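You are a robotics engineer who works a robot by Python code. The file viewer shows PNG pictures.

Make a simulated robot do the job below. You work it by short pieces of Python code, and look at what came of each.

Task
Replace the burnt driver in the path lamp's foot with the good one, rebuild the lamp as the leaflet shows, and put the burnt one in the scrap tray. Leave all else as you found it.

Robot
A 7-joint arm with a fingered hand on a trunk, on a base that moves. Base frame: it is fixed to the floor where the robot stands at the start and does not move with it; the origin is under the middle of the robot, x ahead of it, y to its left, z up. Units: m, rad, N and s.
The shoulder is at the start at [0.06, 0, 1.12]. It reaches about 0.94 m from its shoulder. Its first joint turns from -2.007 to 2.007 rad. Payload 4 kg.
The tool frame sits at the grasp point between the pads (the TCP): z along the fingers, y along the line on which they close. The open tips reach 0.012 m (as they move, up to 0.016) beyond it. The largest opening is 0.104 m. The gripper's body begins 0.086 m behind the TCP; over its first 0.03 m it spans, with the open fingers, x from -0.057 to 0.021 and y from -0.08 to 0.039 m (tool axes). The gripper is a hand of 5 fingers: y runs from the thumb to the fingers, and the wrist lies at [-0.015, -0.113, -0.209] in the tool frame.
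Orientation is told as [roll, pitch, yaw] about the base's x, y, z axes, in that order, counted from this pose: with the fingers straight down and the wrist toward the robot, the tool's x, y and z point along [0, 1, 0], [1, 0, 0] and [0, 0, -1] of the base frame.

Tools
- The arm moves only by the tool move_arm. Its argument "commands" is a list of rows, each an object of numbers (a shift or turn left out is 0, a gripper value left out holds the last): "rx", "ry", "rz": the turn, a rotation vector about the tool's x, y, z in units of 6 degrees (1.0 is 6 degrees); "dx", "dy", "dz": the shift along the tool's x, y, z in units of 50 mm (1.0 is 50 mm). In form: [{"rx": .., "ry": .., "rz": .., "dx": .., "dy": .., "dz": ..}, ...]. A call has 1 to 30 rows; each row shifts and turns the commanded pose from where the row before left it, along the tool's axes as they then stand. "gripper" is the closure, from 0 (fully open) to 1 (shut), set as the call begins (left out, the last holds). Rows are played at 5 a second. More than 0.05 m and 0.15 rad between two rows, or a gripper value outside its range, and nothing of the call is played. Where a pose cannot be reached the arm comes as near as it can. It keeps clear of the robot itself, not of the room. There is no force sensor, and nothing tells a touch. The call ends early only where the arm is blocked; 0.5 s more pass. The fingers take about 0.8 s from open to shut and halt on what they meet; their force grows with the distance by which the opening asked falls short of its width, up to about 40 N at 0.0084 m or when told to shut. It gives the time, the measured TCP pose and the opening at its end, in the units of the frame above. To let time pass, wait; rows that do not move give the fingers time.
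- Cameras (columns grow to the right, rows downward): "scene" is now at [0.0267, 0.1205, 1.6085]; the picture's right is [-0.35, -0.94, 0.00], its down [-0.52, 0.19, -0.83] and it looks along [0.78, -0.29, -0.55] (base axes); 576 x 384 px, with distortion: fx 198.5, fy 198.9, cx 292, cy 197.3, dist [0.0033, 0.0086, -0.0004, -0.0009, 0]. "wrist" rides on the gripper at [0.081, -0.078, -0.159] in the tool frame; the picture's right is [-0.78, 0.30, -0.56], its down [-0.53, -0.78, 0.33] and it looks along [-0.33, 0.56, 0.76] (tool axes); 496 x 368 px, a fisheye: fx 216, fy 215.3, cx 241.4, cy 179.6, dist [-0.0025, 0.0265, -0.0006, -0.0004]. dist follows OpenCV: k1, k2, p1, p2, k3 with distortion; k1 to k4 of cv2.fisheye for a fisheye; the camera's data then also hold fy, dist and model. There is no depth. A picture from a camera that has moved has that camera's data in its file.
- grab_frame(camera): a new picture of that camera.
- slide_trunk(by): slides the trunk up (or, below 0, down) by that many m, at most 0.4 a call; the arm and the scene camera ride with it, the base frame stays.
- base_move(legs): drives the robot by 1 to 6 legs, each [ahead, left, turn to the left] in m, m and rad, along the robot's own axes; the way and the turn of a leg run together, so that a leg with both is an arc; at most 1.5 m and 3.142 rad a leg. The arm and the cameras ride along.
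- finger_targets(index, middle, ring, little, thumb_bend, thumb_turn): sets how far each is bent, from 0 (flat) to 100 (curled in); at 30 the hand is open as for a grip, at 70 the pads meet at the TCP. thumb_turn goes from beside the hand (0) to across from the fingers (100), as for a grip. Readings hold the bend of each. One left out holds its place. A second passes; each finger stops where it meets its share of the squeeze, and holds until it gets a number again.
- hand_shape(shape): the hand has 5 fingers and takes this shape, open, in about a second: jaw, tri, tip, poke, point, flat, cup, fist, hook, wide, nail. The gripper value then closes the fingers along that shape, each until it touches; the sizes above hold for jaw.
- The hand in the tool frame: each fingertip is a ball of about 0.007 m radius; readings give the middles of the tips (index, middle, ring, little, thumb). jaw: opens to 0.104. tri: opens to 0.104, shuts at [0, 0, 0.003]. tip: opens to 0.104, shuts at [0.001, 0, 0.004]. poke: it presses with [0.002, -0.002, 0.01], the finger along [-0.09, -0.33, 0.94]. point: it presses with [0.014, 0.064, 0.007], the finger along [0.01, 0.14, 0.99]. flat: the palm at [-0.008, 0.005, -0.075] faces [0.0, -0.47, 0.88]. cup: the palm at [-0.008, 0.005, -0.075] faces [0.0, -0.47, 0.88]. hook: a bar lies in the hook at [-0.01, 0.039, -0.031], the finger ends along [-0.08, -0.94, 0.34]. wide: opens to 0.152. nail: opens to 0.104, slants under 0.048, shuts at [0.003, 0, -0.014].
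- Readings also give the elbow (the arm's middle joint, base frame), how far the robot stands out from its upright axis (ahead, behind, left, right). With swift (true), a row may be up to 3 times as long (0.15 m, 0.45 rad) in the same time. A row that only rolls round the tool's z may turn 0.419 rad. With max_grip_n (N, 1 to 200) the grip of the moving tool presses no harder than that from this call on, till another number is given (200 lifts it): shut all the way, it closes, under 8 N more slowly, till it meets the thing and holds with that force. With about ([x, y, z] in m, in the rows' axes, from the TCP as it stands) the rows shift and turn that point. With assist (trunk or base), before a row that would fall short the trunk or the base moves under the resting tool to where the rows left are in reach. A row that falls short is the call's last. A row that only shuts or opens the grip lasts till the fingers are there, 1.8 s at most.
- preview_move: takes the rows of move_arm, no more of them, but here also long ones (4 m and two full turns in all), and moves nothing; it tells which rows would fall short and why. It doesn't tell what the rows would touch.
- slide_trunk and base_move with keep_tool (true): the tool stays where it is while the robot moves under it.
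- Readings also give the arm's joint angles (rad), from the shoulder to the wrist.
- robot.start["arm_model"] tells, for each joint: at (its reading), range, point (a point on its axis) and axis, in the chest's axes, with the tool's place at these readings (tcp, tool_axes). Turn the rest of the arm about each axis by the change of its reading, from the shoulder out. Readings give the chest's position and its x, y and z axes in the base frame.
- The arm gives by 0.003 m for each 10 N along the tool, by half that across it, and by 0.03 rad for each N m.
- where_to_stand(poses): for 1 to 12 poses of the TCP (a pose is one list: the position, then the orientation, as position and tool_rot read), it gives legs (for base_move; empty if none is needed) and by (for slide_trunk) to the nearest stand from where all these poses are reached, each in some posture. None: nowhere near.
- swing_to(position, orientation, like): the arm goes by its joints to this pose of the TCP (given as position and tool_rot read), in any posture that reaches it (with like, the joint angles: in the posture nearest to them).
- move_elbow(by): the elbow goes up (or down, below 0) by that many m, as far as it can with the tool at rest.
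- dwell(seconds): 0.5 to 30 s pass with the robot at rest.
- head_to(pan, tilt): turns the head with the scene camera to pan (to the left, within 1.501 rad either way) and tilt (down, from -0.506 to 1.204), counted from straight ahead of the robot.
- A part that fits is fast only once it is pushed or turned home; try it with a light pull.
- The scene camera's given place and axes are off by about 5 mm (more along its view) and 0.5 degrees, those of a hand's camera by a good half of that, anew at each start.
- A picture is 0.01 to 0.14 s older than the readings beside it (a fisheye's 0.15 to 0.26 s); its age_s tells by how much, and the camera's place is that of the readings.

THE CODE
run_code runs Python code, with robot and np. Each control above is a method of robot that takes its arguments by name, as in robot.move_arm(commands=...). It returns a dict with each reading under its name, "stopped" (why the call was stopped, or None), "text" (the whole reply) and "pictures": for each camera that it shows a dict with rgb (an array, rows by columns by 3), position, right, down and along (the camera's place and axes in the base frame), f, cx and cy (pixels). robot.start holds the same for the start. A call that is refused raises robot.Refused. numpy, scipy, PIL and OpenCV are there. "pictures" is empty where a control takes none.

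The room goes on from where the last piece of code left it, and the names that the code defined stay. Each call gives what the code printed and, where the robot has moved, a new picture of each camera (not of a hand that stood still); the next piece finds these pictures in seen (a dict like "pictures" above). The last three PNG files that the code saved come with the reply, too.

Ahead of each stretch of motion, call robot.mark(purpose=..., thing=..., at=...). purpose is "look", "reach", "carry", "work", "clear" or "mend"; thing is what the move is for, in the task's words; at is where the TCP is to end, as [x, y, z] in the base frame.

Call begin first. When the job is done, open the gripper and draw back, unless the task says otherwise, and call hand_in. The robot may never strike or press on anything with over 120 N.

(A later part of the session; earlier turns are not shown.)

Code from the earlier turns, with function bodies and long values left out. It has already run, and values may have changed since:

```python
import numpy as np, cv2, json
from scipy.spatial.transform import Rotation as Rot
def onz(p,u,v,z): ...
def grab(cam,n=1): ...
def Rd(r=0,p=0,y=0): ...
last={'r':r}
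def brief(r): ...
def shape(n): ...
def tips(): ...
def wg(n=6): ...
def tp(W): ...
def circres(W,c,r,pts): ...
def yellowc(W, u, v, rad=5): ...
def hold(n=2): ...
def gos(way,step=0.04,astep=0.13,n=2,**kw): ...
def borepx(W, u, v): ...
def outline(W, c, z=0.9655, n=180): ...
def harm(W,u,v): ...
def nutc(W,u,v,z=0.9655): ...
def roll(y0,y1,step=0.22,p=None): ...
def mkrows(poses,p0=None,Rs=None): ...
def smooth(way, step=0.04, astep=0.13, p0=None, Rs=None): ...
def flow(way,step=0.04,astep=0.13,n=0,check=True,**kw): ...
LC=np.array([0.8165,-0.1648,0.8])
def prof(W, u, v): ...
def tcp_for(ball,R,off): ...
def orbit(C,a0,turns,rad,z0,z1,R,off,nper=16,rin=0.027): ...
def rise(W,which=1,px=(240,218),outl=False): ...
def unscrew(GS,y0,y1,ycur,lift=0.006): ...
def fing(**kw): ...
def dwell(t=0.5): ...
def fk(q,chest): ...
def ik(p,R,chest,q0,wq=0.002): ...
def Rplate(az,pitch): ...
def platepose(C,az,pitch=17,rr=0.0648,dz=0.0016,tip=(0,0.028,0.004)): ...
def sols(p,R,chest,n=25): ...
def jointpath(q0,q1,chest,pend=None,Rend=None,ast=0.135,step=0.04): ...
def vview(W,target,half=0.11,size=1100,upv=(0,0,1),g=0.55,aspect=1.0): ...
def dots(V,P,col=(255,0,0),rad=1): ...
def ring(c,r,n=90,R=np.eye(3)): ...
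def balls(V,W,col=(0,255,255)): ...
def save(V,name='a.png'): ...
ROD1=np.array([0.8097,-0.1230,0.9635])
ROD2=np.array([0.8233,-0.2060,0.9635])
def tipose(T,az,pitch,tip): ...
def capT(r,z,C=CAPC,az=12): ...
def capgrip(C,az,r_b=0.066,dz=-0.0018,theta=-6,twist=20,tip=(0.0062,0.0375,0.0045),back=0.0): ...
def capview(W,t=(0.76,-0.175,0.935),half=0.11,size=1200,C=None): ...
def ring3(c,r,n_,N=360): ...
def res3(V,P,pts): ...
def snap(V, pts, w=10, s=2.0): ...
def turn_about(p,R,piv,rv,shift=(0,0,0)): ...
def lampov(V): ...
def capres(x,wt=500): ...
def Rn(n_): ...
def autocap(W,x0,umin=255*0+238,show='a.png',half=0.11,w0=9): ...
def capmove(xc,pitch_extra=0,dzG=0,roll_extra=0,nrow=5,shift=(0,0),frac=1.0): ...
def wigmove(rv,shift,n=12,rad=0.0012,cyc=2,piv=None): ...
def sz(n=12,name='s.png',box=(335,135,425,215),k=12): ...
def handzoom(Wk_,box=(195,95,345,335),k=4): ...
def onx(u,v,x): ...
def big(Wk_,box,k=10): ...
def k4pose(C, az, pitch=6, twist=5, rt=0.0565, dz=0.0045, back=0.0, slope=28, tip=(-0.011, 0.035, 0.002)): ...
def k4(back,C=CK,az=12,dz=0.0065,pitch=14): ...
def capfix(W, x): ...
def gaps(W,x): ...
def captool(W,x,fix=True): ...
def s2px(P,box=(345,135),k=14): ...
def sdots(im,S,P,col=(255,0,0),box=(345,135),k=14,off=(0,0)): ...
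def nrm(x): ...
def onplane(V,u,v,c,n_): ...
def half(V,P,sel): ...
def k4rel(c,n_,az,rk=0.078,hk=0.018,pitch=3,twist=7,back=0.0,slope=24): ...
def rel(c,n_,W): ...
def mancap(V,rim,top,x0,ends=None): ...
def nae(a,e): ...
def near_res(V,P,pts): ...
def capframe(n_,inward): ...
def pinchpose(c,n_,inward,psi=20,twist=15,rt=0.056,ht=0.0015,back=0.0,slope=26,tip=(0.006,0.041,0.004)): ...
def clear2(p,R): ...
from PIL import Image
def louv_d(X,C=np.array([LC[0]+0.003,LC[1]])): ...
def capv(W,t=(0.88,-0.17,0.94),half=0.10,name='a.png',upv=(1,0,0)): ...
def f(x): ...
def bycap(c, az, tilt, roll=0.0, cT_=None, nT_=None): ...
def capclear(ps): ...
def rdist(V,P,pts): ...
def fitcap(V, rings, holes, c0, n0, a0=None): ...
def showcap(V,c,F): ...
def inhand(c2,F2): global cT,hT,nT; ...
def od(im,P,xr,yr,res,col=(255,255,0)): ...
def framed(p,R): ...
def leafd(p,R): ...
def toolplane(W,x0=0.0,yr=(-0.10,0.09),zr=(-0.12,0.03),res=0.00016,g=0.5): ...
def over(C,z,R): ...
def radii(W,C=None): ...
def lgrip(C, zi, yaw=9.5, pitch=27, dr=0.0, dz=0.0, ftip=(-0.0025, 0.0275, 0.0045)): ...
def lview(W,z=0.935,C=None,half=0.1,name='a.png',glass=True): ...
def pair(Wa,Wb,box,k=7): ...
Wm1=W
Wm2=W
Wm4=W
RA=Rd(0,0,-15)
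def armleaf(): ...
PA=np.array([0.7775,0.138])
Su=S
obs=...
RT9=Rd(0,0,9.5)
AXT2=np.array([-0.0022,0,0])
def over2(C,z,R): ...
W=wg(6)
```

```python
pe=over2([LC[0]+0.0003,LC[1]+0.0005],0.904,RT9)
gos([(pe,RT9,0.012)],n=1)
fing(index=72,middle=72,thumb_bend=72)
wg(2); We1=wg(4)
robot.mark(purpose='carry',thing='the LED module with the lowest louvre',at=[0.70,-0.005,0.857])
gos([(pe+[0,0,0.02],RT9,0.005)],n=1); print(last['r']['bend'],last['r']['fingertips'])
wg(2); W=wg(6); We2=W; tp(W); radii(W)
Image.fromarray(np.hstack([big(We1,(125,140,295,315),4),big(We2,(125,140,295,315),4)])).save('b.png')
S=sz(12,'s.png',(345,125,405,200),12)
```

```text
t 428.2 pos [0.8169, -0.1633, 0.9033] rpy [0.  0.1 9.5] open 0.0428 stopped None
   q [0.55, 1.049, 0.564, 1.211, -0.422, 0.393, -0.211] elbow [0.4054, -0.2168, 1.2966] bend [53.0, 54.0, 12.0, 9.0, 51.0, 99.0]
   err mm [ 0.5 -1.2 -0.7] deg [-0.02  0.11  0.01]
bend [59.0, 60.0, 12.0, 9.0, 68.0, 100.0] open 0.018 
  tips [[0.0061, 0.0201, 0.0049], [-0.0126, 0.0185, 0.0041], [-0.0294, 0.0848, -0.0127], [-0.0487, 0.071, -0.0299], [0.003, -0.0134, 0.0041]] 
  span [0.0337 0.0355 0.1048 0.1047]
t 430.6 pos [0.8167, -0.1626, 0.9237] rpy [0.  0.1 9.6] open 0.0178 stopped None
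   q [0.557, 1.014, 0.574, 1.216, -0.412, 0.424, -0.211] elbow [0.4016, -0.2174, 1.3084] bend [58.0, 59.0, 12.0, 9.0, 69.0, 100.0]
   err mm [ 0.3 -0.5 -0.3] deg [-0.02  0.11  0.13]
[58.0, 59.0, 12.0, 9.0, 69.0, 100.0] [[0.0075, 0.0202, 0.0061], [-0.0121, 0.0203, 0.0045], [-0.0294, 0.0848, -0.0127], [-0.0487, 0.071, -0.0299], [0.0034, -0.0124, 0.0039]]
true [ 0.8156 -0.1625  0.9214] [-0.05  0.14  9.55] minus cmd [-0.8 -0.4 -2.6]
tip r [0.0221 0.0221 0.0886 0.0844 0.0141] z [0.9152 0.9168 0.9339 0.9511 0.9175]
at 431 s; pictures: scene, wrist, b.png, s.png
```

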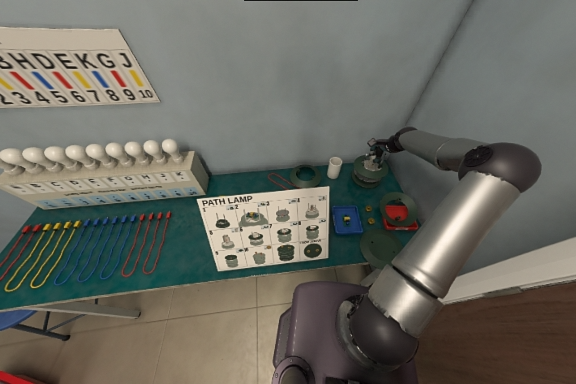

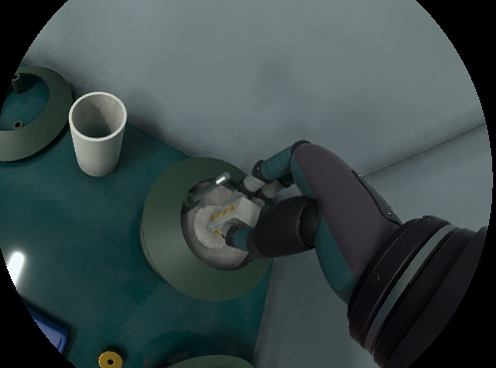

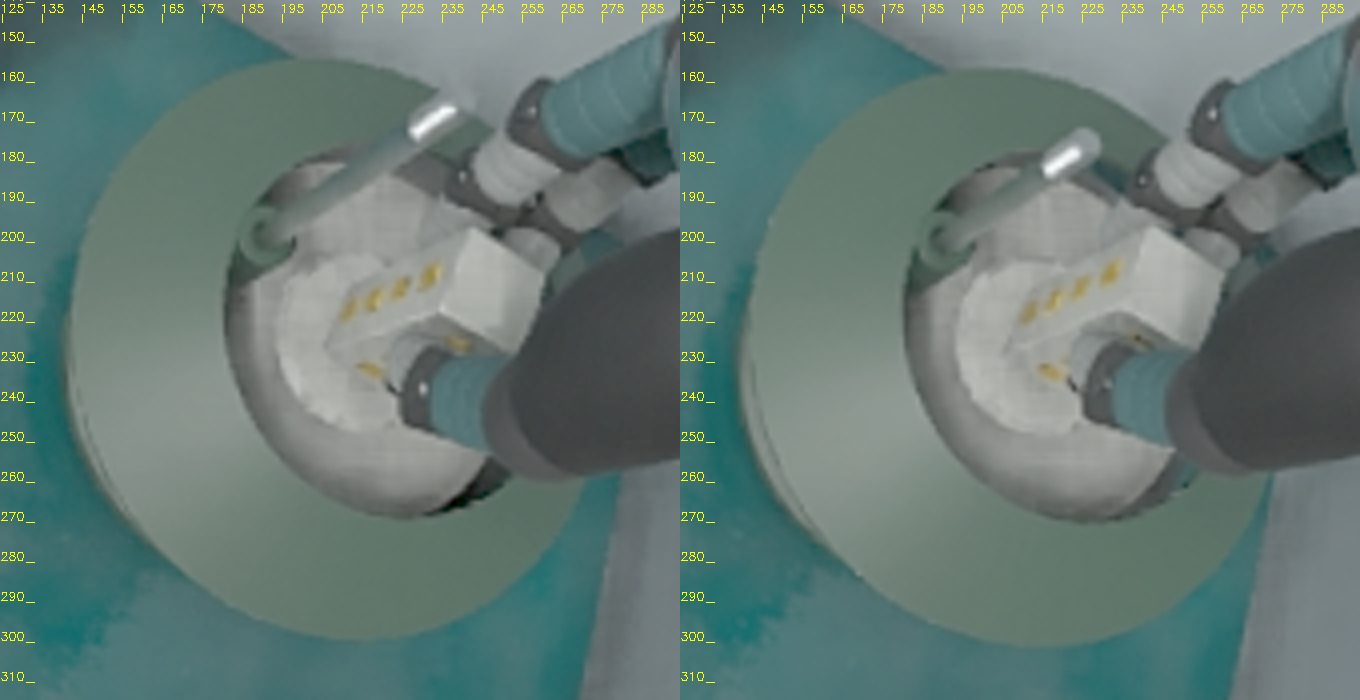

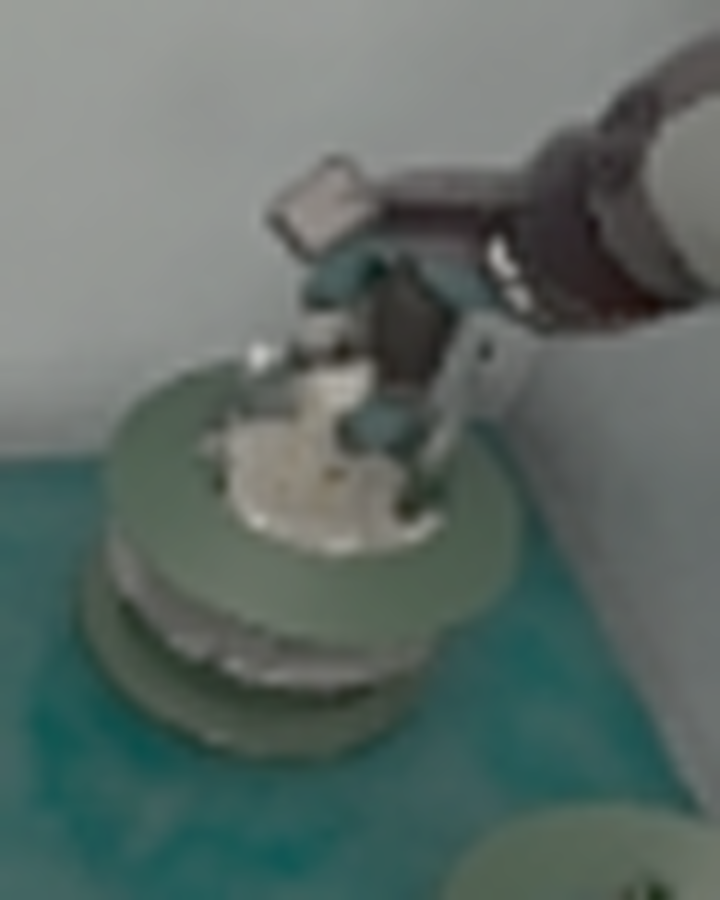

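```python
hy=RT9[:,1]; pe2=pe-0.0035*hy
gos([(pe2+[0,0,0.03],RT9,0.005),(pe2+[0,0,0.10],RT9,0.011),(pe2+[0,0,0.135],RT9,0.007)],n=1); print(last['r']['bend'],last['r']['fingertips'])
wg(2); W=wg(6); We3=W; tp(W); radii(W)
Image.fromarray(np.hstack([big(We2,(125,140,295,315),4),big(We3,(125,140,295,315),4)])).save('b.png')
S=sz(12,'s.png',(340,110,410,200),11)
```

```text
t 434.2 pos [0.813, -0.1645, 1.0397] rpy [0.  0.1 9.5] open 0.0179 stopped None
   q [0.6, 0.857, 0.67, 1.157, -0.38, 0.649, -0.209] elbow [0.3653, -0.2104, 1.3491] bend [58.0, 59.0, 12.0, 9.0, 69.0, 100.0]
   err mm [ 0.  -1.8  0.7] deg [-0.02  0.11  0.01]
[58.0, 59.0, 12.0, 9.0, 69.0, 100.0] [[0.0068, 0.0209, 0.006], [-0.0121, 0.0203, 0.0045], [-0.0294, 0.0848, -0.0127], [-0.0487, 0.071, -0.0299], [0.0034, -0.0124, 0.0039]]
true [ 0.8123 -0.1644  1.0398] [0.06 0.05 9.35] minus cmd [-0.7 -1.7  0.8]
tip r [0.0186 0.0196 0.0856 0.0822 0.0171] z [1.0337 1.0352 1.0523 1.0695 1.0359]
at 434 s; pictures: scene, wrist, b.png, s.png
```

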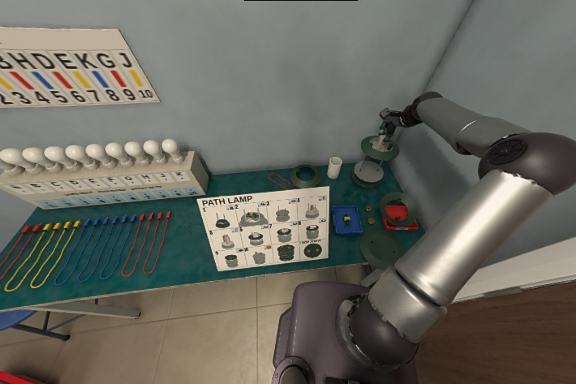

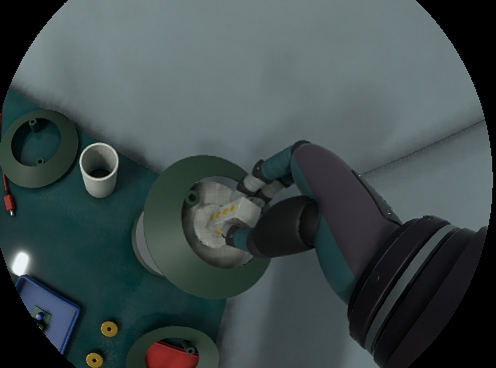

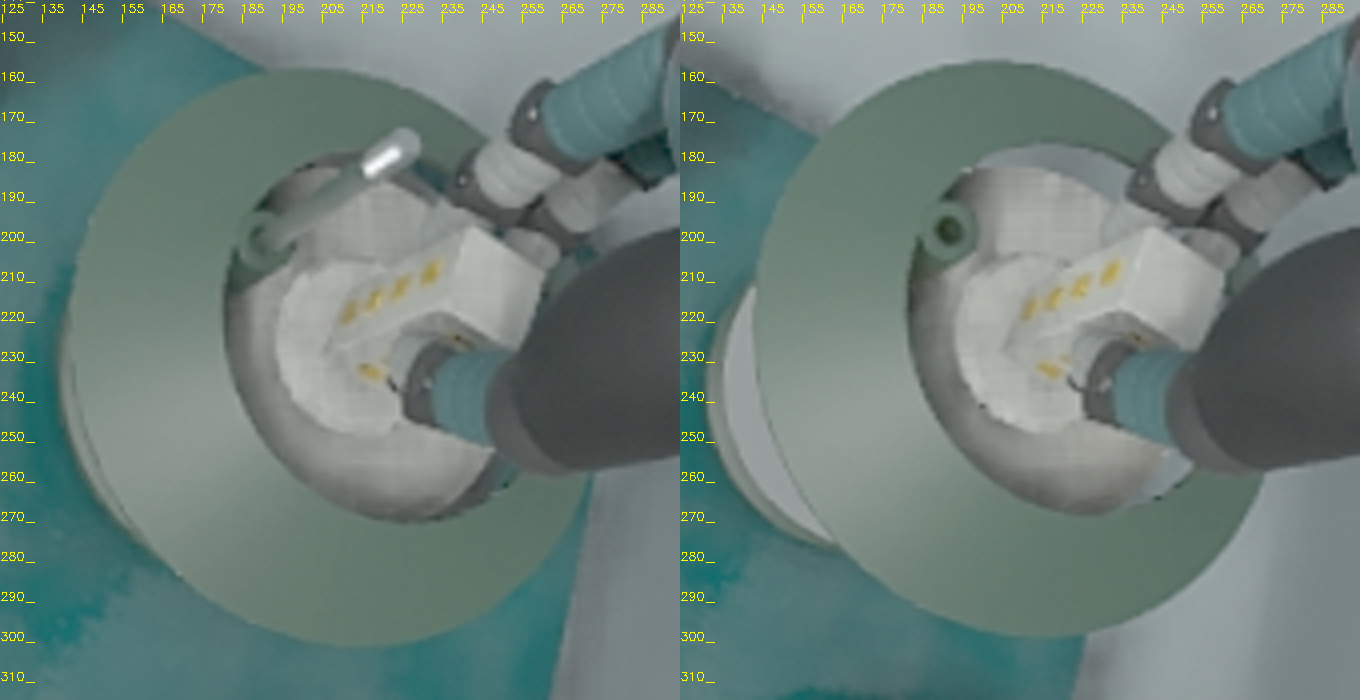

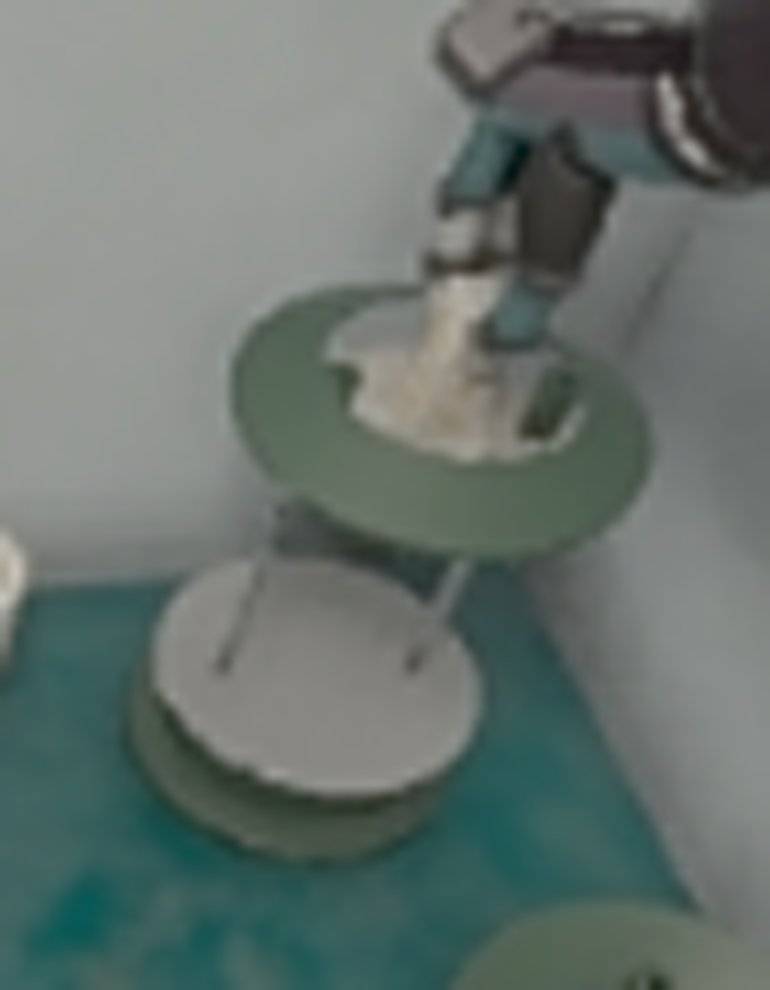

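```python
PB=np.array([0.697,-0.025]); RB=Rd(0,0,5)
pb=over2(PB,0.853,RB)-0.0035*RB[:,1]
robot.mark(purpose='carry',thing='the LED module with the lowest louvre',at=pb.tolist())
flow([([0.775,-0.125,1.04],Rd(0,0,8),0.018),([0.705,-0.045,1.005],RB,0.028),(pb+[0,-0.002,0.09],RB,0.025),(pb+[0,0,0.03],RB,0.02)],n=1)
print(last['r']['bend'],last['r']['fingertips'],armleaf())
wg(2); W=wg(6); We4=W; pt,Rt_=tp(W)
V=vview(W,(PB[0],PB[1],0.83),0.14,1100,g=0.5); dots(V,ring([PB[0],PB[1],0.811],0.08),(255,255,0)); dots(V,ring([PB[0],PB[1],0.841],0.08),(255,0,0)); save(V)
S=sz(12,'s.png',(340,125,420,205),11); Sp=S
```

```text
t 437.5 pos [0.6926, -0.025, 0.8828] rpy [-0.1 -0.1  5.1] open 0.0179 stopped None
   q [0.009, 0.726, 0.038, 1.806, -0.49, -0.04, 0.419] elbow [0.3761, -0.0617, 1.3824] bend [58.0, 59.0, 12.0, 9.0, 69.0, 100.0]
   err mm [-0.7 -1.9 -0.2] deg [-0.1  -0.12  0.1 ]
[58.0, 59.0, 12.0, 9.0, 69.0, 100.0] [[0.0068, 0.0209, 0.006], [-0.0121, 0.0203, 0.0045], [-0.0294, 0.0848, -0.0127], [-0.0487, 0.071, -0.0299], [0.0034, -0.0124, 0.0039]] 0.114
true [ 0.692  -0.0245  0.8824] [-0.03  0.05  5.09] minus cmd [-1.4 -1.4 -0.6]
at 438 s; pictures: scene, wrist, a.png, s.png
```

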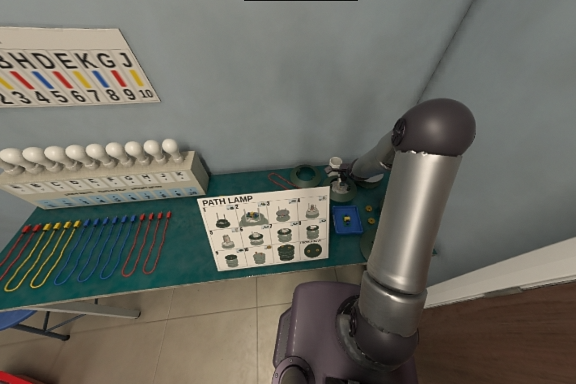

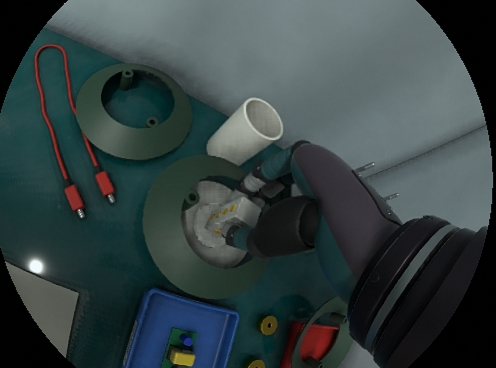

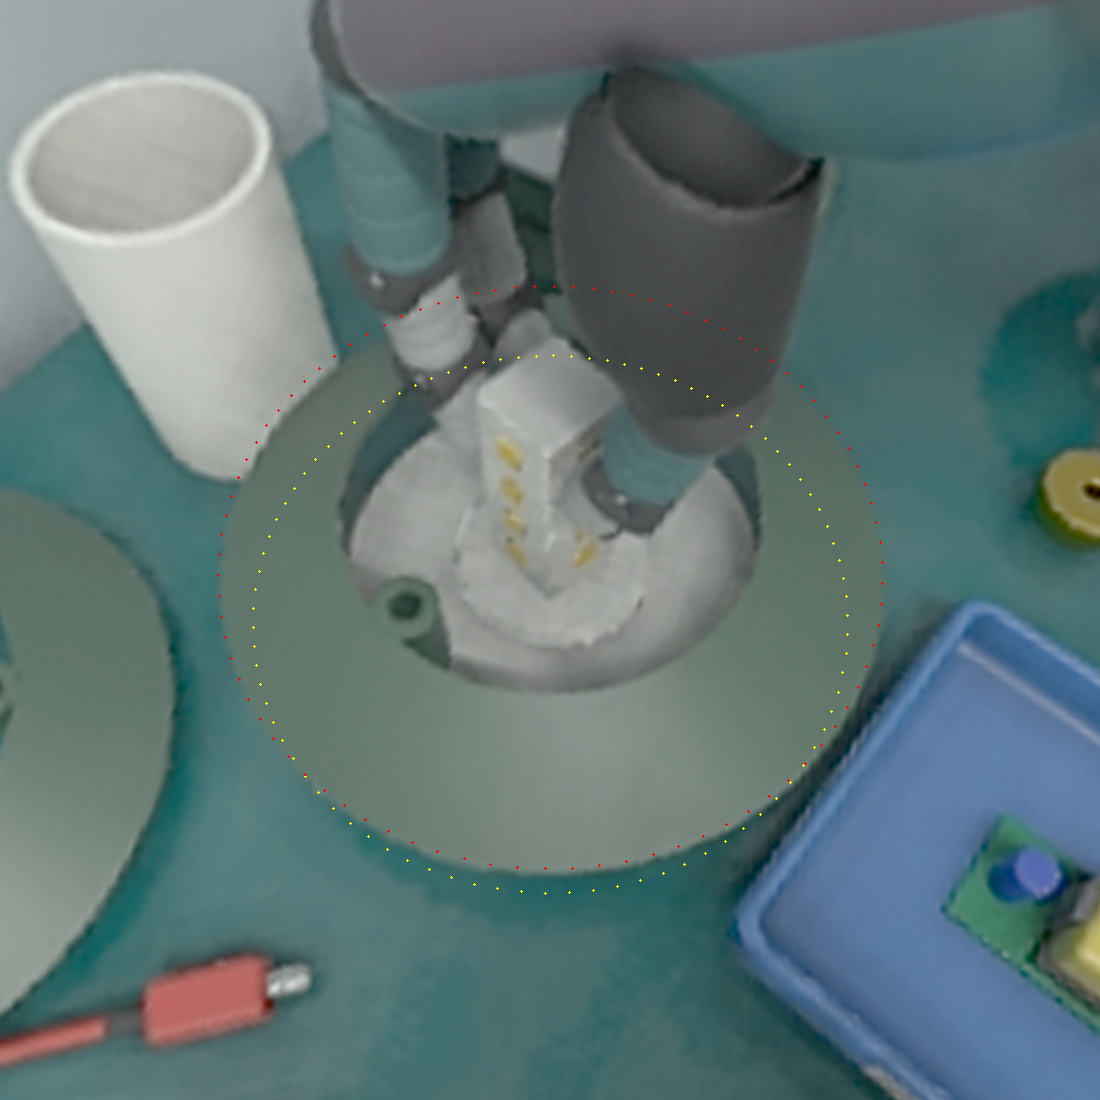

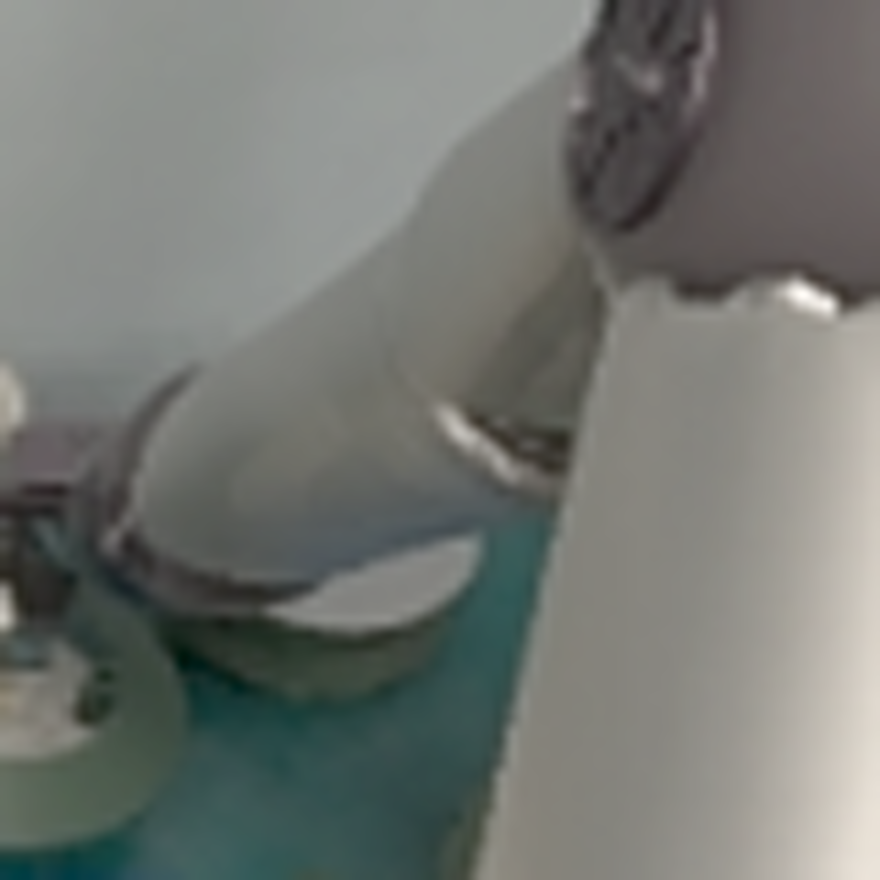

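```python
gos([(pb+[0,0,0.008],RB,0.009),(pb+[0,0,0.0],RB,0.003)],n=1)
wg(2); W=wg(6); We5=W; pt,Rt_=tp(W)
Image.fromarray(np.hstack([big(We4,(125,140,295,315),4),big(We5,(125,140,295,315),4)])).save('b.png')
```

```text
t 439.1 pos [0.6931, -0.0235, 0.8561] rpy [-0.1 -0.1  5.2] open 0.0179 stopped None
   q [-0.042, 0.796, -0.023, 1.798, -0.463, -0.112, 0.419] elbow [0.3977, -0.051, 1.3655] bend [58.0, 59.0, 12.0, 9.0, 69.0, 100.0]
   err mm [-0.2 -0.4  3.1] deg [-0.1  -0.12  0.21]
true [ 0.6921 -0.023   0.8556] [-0.08 -0.1   5.14] minus cmd [-1.2  0.1  2.6]
at 439 s; pictures: scene, wrist, b.png
```

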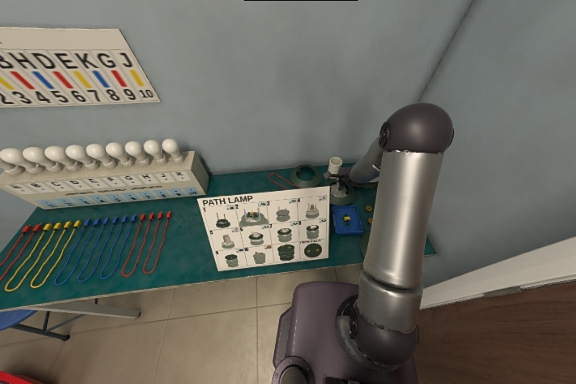

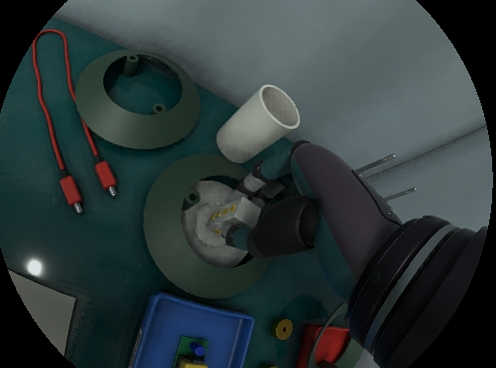

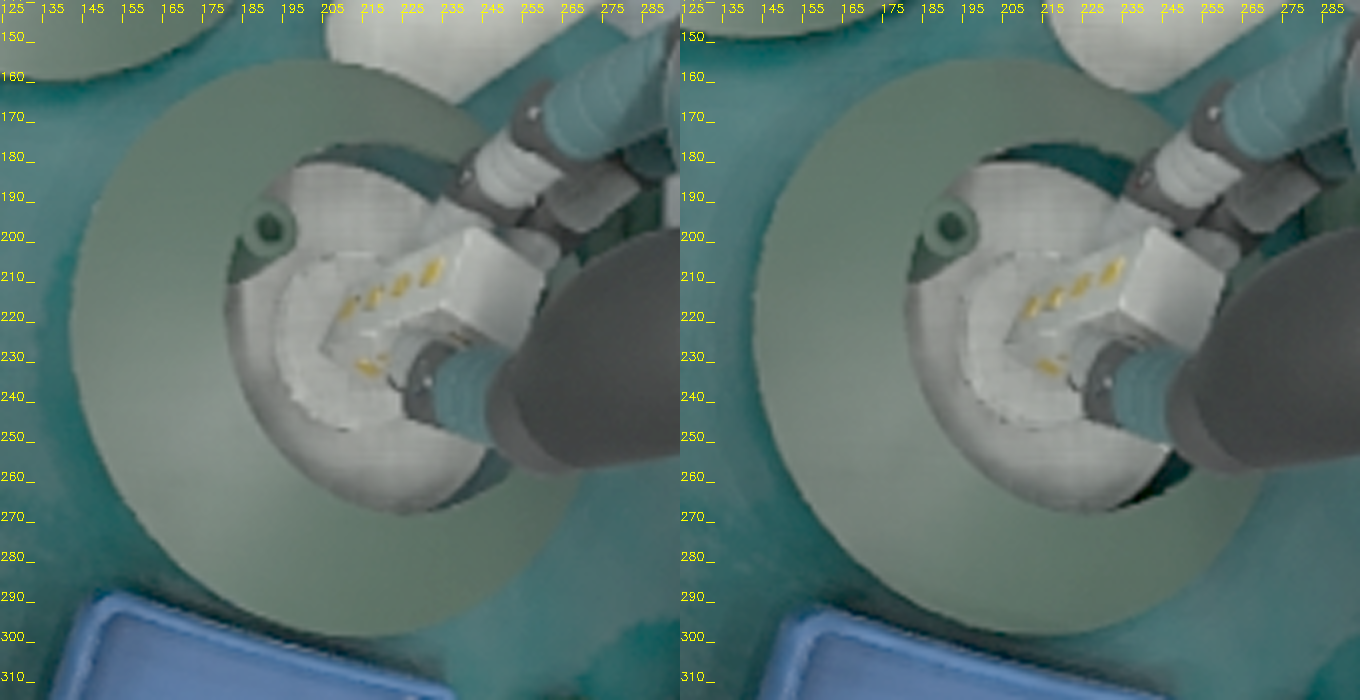

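```python
robot.mark(purpose='clear',thing='the LED module',at=(pb+[0,0,0.08]).tolist())
fing(index=52,middle=52,thumb_bend=56)
flow([(pb+[0,0,0.03],RB,0.015),(pb+[0.005,-0.01,0.10],RB)])
shape('wide')
wg(2); W=wg(6); We6=W; pt,Rt_=tp(W)
def Rlean(yaw,al):
    f=np.array([np.cos(np.radians(yaw)),np.sin(np.radians(yaw)),0]); u=np.array([0,0,1.]); a=np.radians(al)
    z=f*np.sin(a)-u*np.cos(a); y=np.cross(f,u); return np.array([np.cross(y,z),y,z]).T
RP=Rlean(9.5,38); chest=np.array(last['r']['chest position']); qn=np.array(last['r']['joint angles'])
for p,R in (([LC[0],LC[1],0.85],RP),([LC[0],LC[1],0.99],RP),([0.813,0.003,0.895],Rlean(20,38)),([0.813,0.003,0.895],Rlean(35,38))):
    q,e=ik(np.array(p),R,chest,qn+[0,0,0,0,0,0,1.0]); print(q.round(2),round(e,4),fk(q,chest)[2][[3,5]].round(3).tolist(),leafd(p,R))
V=vview(W,(PB[0],PB[1],0.83),0.14,1100,g=0.5); save(V)
```

```text
bend [52.0, 52.0, 12.0, 9.0, 51.0, 100.0] open 0.0416 
  tips [[0.006, 0.0295, 0.0043], [-0.0107, 0.0299, 0.0039], [-0.0294, 0.0848, -0.0127], [-0.0487, 0.071, -0.0299], [0.0002, -0.0251, 0.0031]] 
  span [0.0549 0.0561 0.1149 0.1128]
t 441.5 pos [0.6965, -0.0353, 0.954] rpy [-0.2  0.1  5.1] open 0.0414 stopped None
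   q [0.211, 0.588, 0.267, 1.787, -0.497, 0.155, 0.342] elbow [0.3366, -0.098, 1.4065] bend [52.0, 52.0, 12.0, 9.0, 54.0, 100.0]
   err mm [-1.8 -2.2  1. ] deg [-0.18  0.1   0.1 ]
wide 0.1496 [15.0, 17.0, 12.0, 1.0, 0.0, 100.0] [[0.0061, 0.082, -0.013], [-0.011, 0.0806, -0.0126], [-0.0279, 0.0847, -0.0169], [-0.0462, 0.0762, -0.0358], [-0.0007, -0.083, -0.0129]]
true [ 0.6968 -0.0355  0.9531] [-0.08 -0.04  5.07] minus cmd [-1.5 -2.4  0.1]
[-0.49  1.28 -0.82  1.45  0.04  0.04  1.99] 0.0 [[0.445, 0.097, 1.221], [0.659, -0.076, 1.006]] 0.154
[-0.44  0.9  -0.72  1.5  -0.37  0.23  2.1 ] 0.0 [[0.397, 0.056, 1.337], [0.659, -0.076, 1.146]] 0.152
[-0.78  1.17 -0.84  1.5  -0.12  0.14  2.14] 0.0 [[0.379, 0.166, 1.256], [0.642, 0.061, 1.051]] 0.083
[-0.59  1.04 -0.63  1.57  0.08 -0.12  1.56] 0.0 [[0.401, 0.107, 1.296], [0.633, 0.015, 1.051]] 0.077
at 442 s; pictures: scene, wrist, a.png
```

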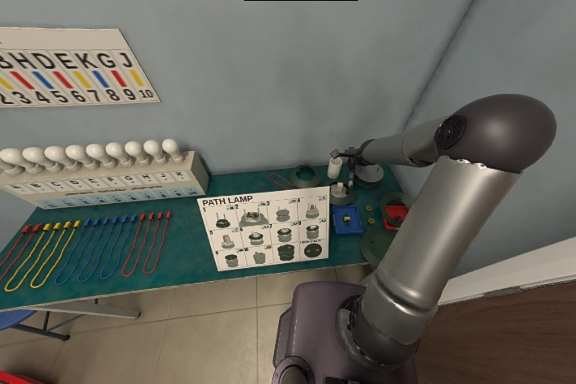

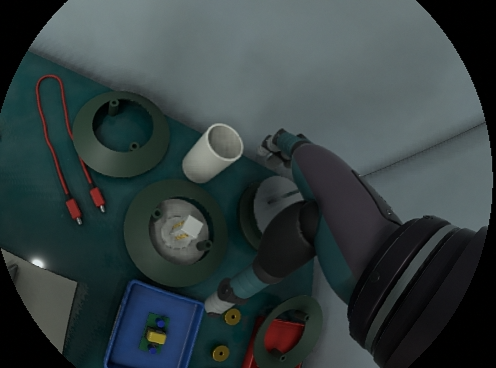

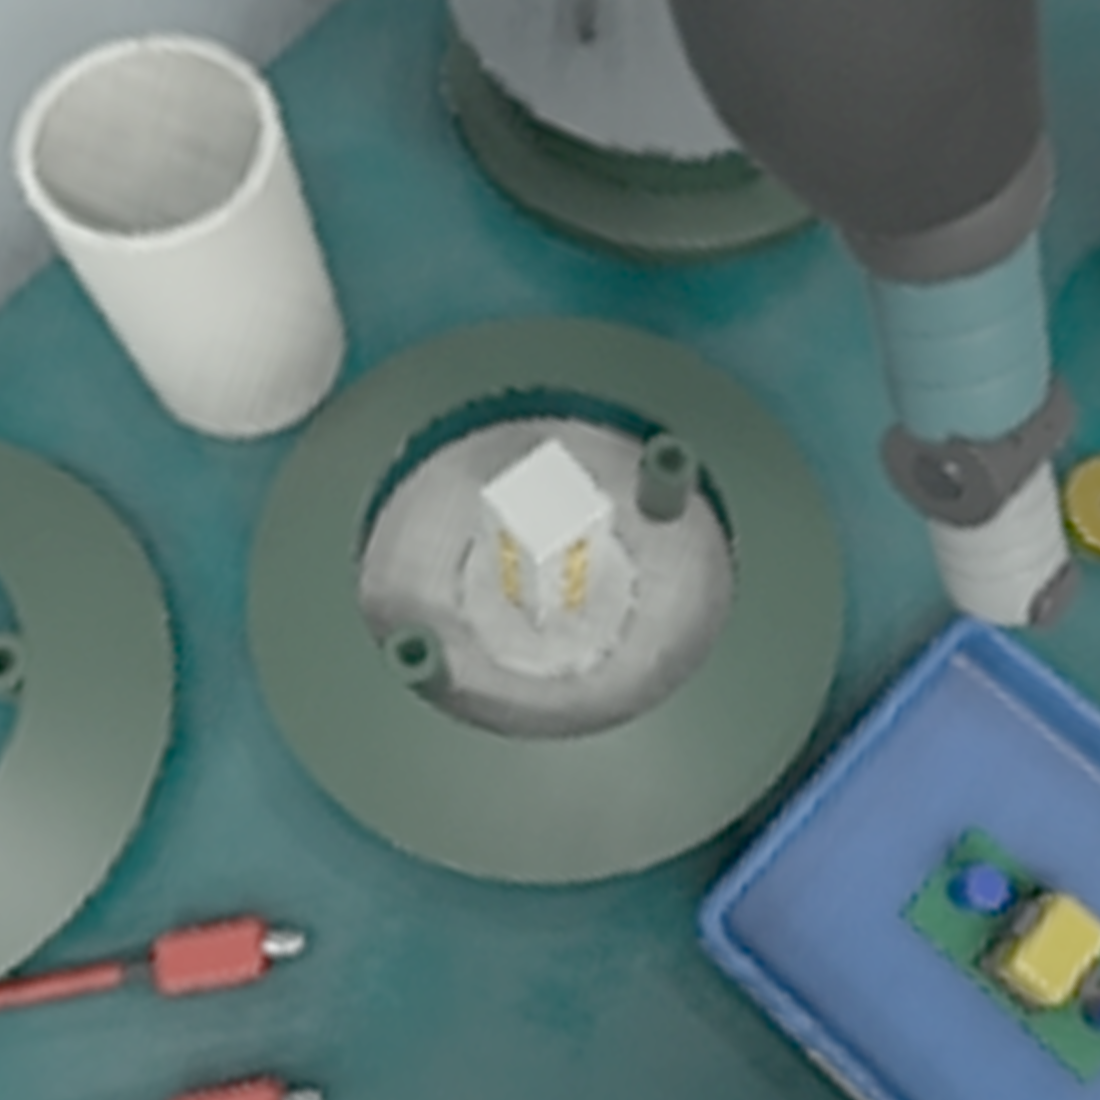

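```python
fw=np.array([np.cos(np.radians(9.5)),np.sin(np.radians(9.5)),0]); lf=np.array([-fw[1],fw[0],0]); up=np.array([0,0,1.])
def platepose(C,z,R,PT=(0.001,-0.002,-0.0155)): return np.array([C[0],C[1],z])-R@np.array(PT)
pp=platepose(LC,0.8495,RP); print(pp.round(4))
for nm,t_ in zip('imrlt',[(0.006,0.075,-0.009),(-0.011,0.075,-0.009),(-0.028,0.077,-0.012),(-0.046,0.07,-0.031),(-0.001,-0.075,-0.008)]):
    d=pp+RP@np.array(t_)-np.array([LC[0],LC[1],0.8495]); print(nm,'fwd %.4f left %.4f up %.4f'%(d@fw,d@lf,d[2]))
robot.mark(purpose='reach',thing='the cover plate',at=pp.tolist())
Rm=Rot.from_matrix(RB)*Rot.from_rotvec(0.55*Rot.from_matrix(RB.T@RP).as_rotvec())
way=[([0.735,-0.10,1.02],Rm.as_matrix()),(pp+[-0.025,-0.004,0.15],RP),(pp+[-0.008,-0.001,0.06],RP,0.025)]
ps=smooth(way,0.04,0.13)
HW=np.array([[0.006,0.082,-0.013],[-0.028,0.085,-0.017],[-0.046,0.076,-0.036],[0,-0.083,-0.013],[0,-0.05,-0.055],[0.01,0.055,-0.055],[0.01,0,-0.085],[-0.045,0,-0.085]])
def rodd(X):
    return min(np.hypot(np.linalg.norm(X[:,:2]-np.array(Rr[:2]),axis=1),np.maximum(X[:,2]-0.965,0)).min() for Rr in (ROD1,ROD2))
print([round(rodd(p+HW@R.T),3) for p,R in ps]); print([round((p+HW@R.T)[:,2].min(),3) for p,R in ps])
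flow(way,n=2,max_grip_n=12); print('arm-leaflet',armleaf(),last['r']['fingertips'])
wg(2); W=wg(6); Wp0=W; pt,Rt_=tp(W)
def pview(W,z=0.851,C=None,half=0.11,name='a.png'):
    C=LC if C is None else C
    V=vview(W,(C[0],C[1],z+0.01),half,1100,g=0.5); balls(V,W); dots(V,ring([C[0],C[1],z],0.068,120),(255,0,0)); dots(V,[[Rr[0],Rr[1],zz] for zz in (z,0.955,0.96,0.965) for Rr in (ROD1,ROD2)],(0,0,255),2); save(V,name); return V
V=pview(W,half=0.13)
```

```text
[ 0.8255 -0.1653  0.8367]
i fwd 0.0079 left -0.0770 up -0.0020
m fwd -0.0055 left -0.0770 up -0.0125
r fwd -0.0207 left -0.0790 up -0.0206
l fwd -0.0466 left -0.0720 up -0.0167
t fwd 0.0030 left 0.0730 up -0.0071
[np.float64(0.062), np.float64(0.057), np.float64(0.06), np.float64(0.068), np.float64(0.075), np.float64(0.08), np.float64(0.085), np.float64(0.085), np.float64(0.079), np.float64(0.071), np.float64(0.065), np.float64(0.063), np.float64(0.057), np.float64(0.047), np.float64(0.04), np.float64(0.034), np.float64(0.029)]
[np.float64(0.98), np.float64(0.991), np.float64(1.001), np.float64(1.009), np.float64(1.016), np.float64(1.019), np.float64(1.021), np.float64(1.021), np.float64(1.019), np.float64(1.015), np.float64(1.01), np.float64(0.998), np.float64(0.984), np.float64(0.971), np.float64(0.949), np.float64(0.922), np.float64(0.893)]
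t 446.5 pos [0.8188, -0.1673, 0.8972] rpy [ 38.2  -0.2 -80.6] open 0.1519 stopped None
   q [-0.492, 1.173, -0.845, 1.482, 0.312, 0.084, 1.651] elbow [0.4332, 0.0933, 1.2508] bend [14.0, 16.0, 13.0, 0.0, 0.0, 100.0]
   err mm [ 1.3 -1.   0.5] deg [-0.14 -0.19 -0.06]
arm-leaflet 0.089 [[0.0059, 0.0816, -0.0151], [-0.0106, 0.0835, -0.0129], [-0.0266, 0.0838, -0.017], [-0.0459, 0.0777, -0.0381], [-0.0002, -0.0834, -0.0151]]
true [ 0.8201 -0.1676  0.8979] [ 3.821e+01  4.000e-02 -8.064e+01] minus cmd [ 2.7 -1.3  1.3]
at 446 s; pictures: scene, wrist, a.png
```

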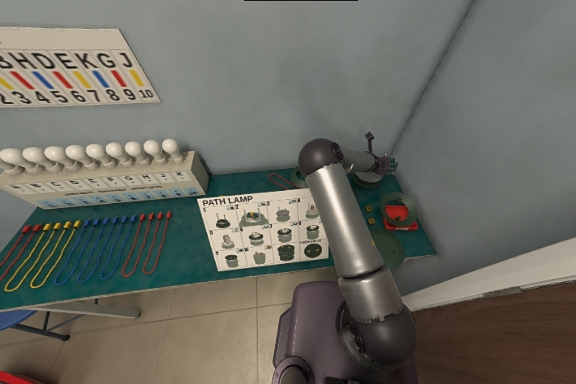

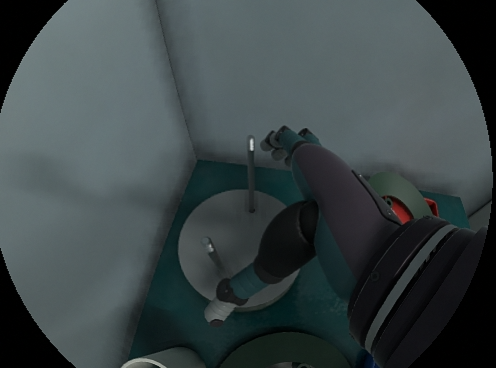

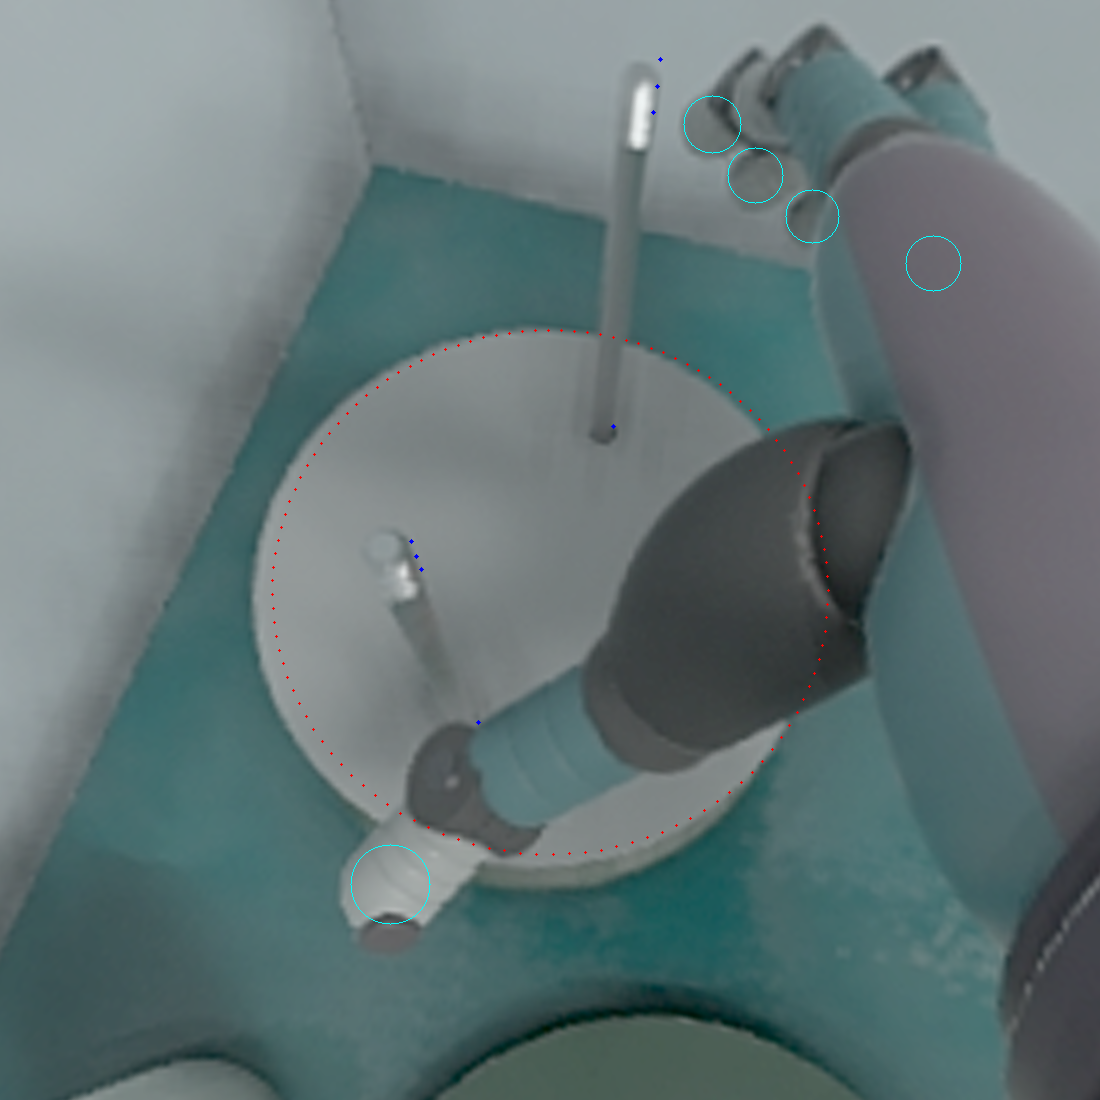

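```python
pp=platepose([LC[0],LC[1]+0.0015],0.8495,RP,(-0.001,0.002,-0.018))
gos([(pp+[-0.002,0,0.025],RP,0.015),(pp,RP,0.007)],n=2); print('arm-leaflet',armleaf(),last['r']['bend'],last['r']['fingertips'])
wg(2); W=wg(6); Wp1=W; pt,Rt_=tp(W); radii(W)
def pview(W,z=0.851,C=None,half=0.11,name='a.png'):
    C=LC if C is None else C
    V=vview(W,(C[0],C[1],z+0.01),half,1100,g=0.5); balls(V,W); dots(V,ring([C[0],C[1],z],0.070,120),(255,0,0)); dots(V,[[Rr[0],Rr[1],zz] for zz in (z,0.955,0.96,0.965) for Rr in (ROD1,ROD2)],(0,0,255),2); save(V,name); return V
V=pview(W,half=0.12)
```

```text
t 448.3 pos [0.828, -0.1611, 0.8383] rpy [ 38.2  -0.1 -80.6] open 0.1519 stopped None
   q [-0.494, 1.335, -0.848, 1.393, 0.375, 0.063, 1.709] elbow [0.4469, 0.1012, 1.1999] bend [14.0, 16.0, 13.0, 0.0, 0.0, 100.0]
   err mm [ 0.1 -1.7  2.4] deg [-0.03 -0.17 -0.06]
arm-leaflet 0.045 [14.0, 16.0, 13.0, 0.0, 0.0, 100.0] [[0.0059, 0.0816, -0.0151], [-0.0106, 0.0835, -0.0129], [-0.0266, 0.0838, -0.017], [-0.0459, 0.0777, -0.0381], [0.0002, -0.084, -0.0153]]
true [ 0.8286 -0.1597  0.837 ] [ 3.809e+01  2.000e-02 -8.061e+01] minus cmd [ 0.7 -0.4  1.1]
tip r [0.079  0.0805 0.0829 0.0882 0.0871] z [0.8525 0.8406 0.8339 0.8386 0.8492]
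at 448 s; pictures: scene, wrist, a.png
```

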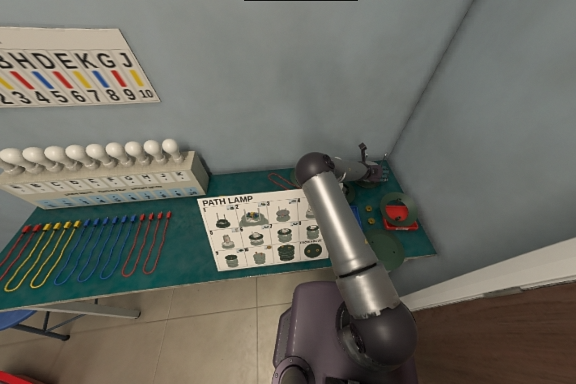

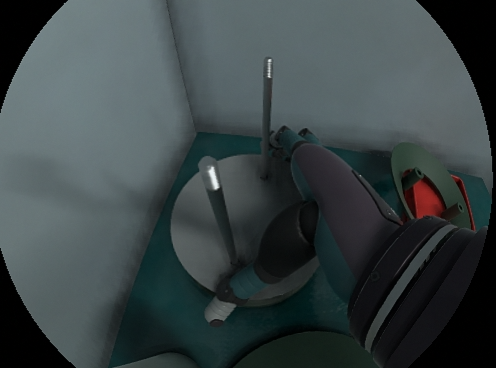

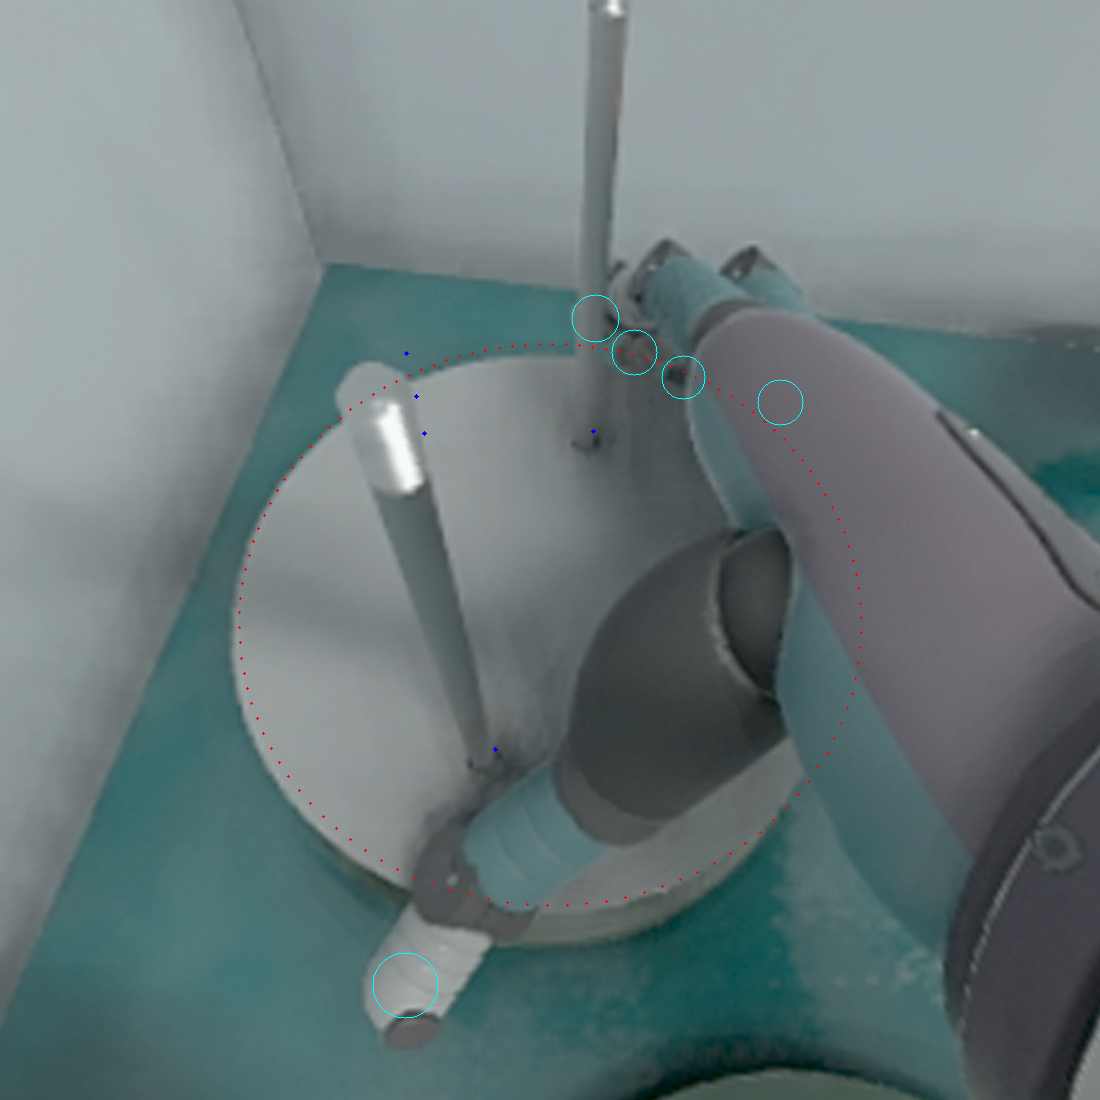

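```python
r=robot.move_elbow(by=0.07); last['r']=r; brief(r); print(armleaf())
pp=pp+np.array([0,0.0,-0.003])
gos([(pp,RP,0.003)],n=0)
r=robot.move_arm(commands=[dict(dx=0.0)],gripper=0.16,max_grip_n=10); last['r']=r; brief(r); tips()
wg(2); W=wg(6); Wp2=W; pt,Rt_=tp(W); radii(W); V=pview(W,0.849,half=0.12)
S=grab('scene',8); Image.fromarray(np.hstack([big(Su,(190,175,345,280),4),big(S,(190,175,345,280),4)])).save('s.png')
```

```text
t 450.4 pos [0.8278, -0.1611, 0.838] rpy [ 38.2   0.1 -80.7] open 0.1519 stopped None
   q [-0.412, 1.257, -0.695, 1.393, -1.021, 0.108, 2.978] elbow [0.4492, 0.0712, 1.2267] bend [14.0, 16.0, 13.0, 0.0, 0.0, 100.0]
0.064
t 451.1 pos [0.8277, -0.1596, 0.8358] rpy [ 38.2   0.2 -80.6] open 0.1519 stopped None
   q [-0.415, 1.264, -0.703, 1.395, -1.018, 0.099, 2.983] elbow [0.4505, 0.0759, 1.2234] bend [14.0, 16.0, 13.0, 0.0, 0.0, 100.0]
   err mm [-0.2 -0.2  2.9] deg [ 0.25 -0.12 -0.06]
t 452.2 pos [0.8274, -0.1592, 0.8361] rpy [ 38.2   0.3 -80.6] open 0.1427 stopped None
   q [-0.414, 1.262, -0.702, 1.395, -1.018, 0.098, 2.981] elbow [0.4503, 0.0774, 1.2257] bend [18.0, 19.0, 19.0, 8.0, 0.0, 100.0]
tips [[0.0062, 0.0786, -0.0102], [-0.0105, 0.078, -0.009], [-0.0265, 0.0745, -0.0095], [-0.0442, 0.0715, -0.0312], [0.0027, -0.0801, -0.0103]] open 0.1427
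true [ 0.8284 -0.1597  0.8358] [ 38.19   0.47 -80.67] minus cmd [ 0.5 -0.3  2.9]
tip r [0.0764 0.0749 0.0727 0.0799 0.0836] z [0.847  0.8358 0.8263 0.8325 0.8463]
at 452 s; pictures: scene, wrist, a.png, s.png
```

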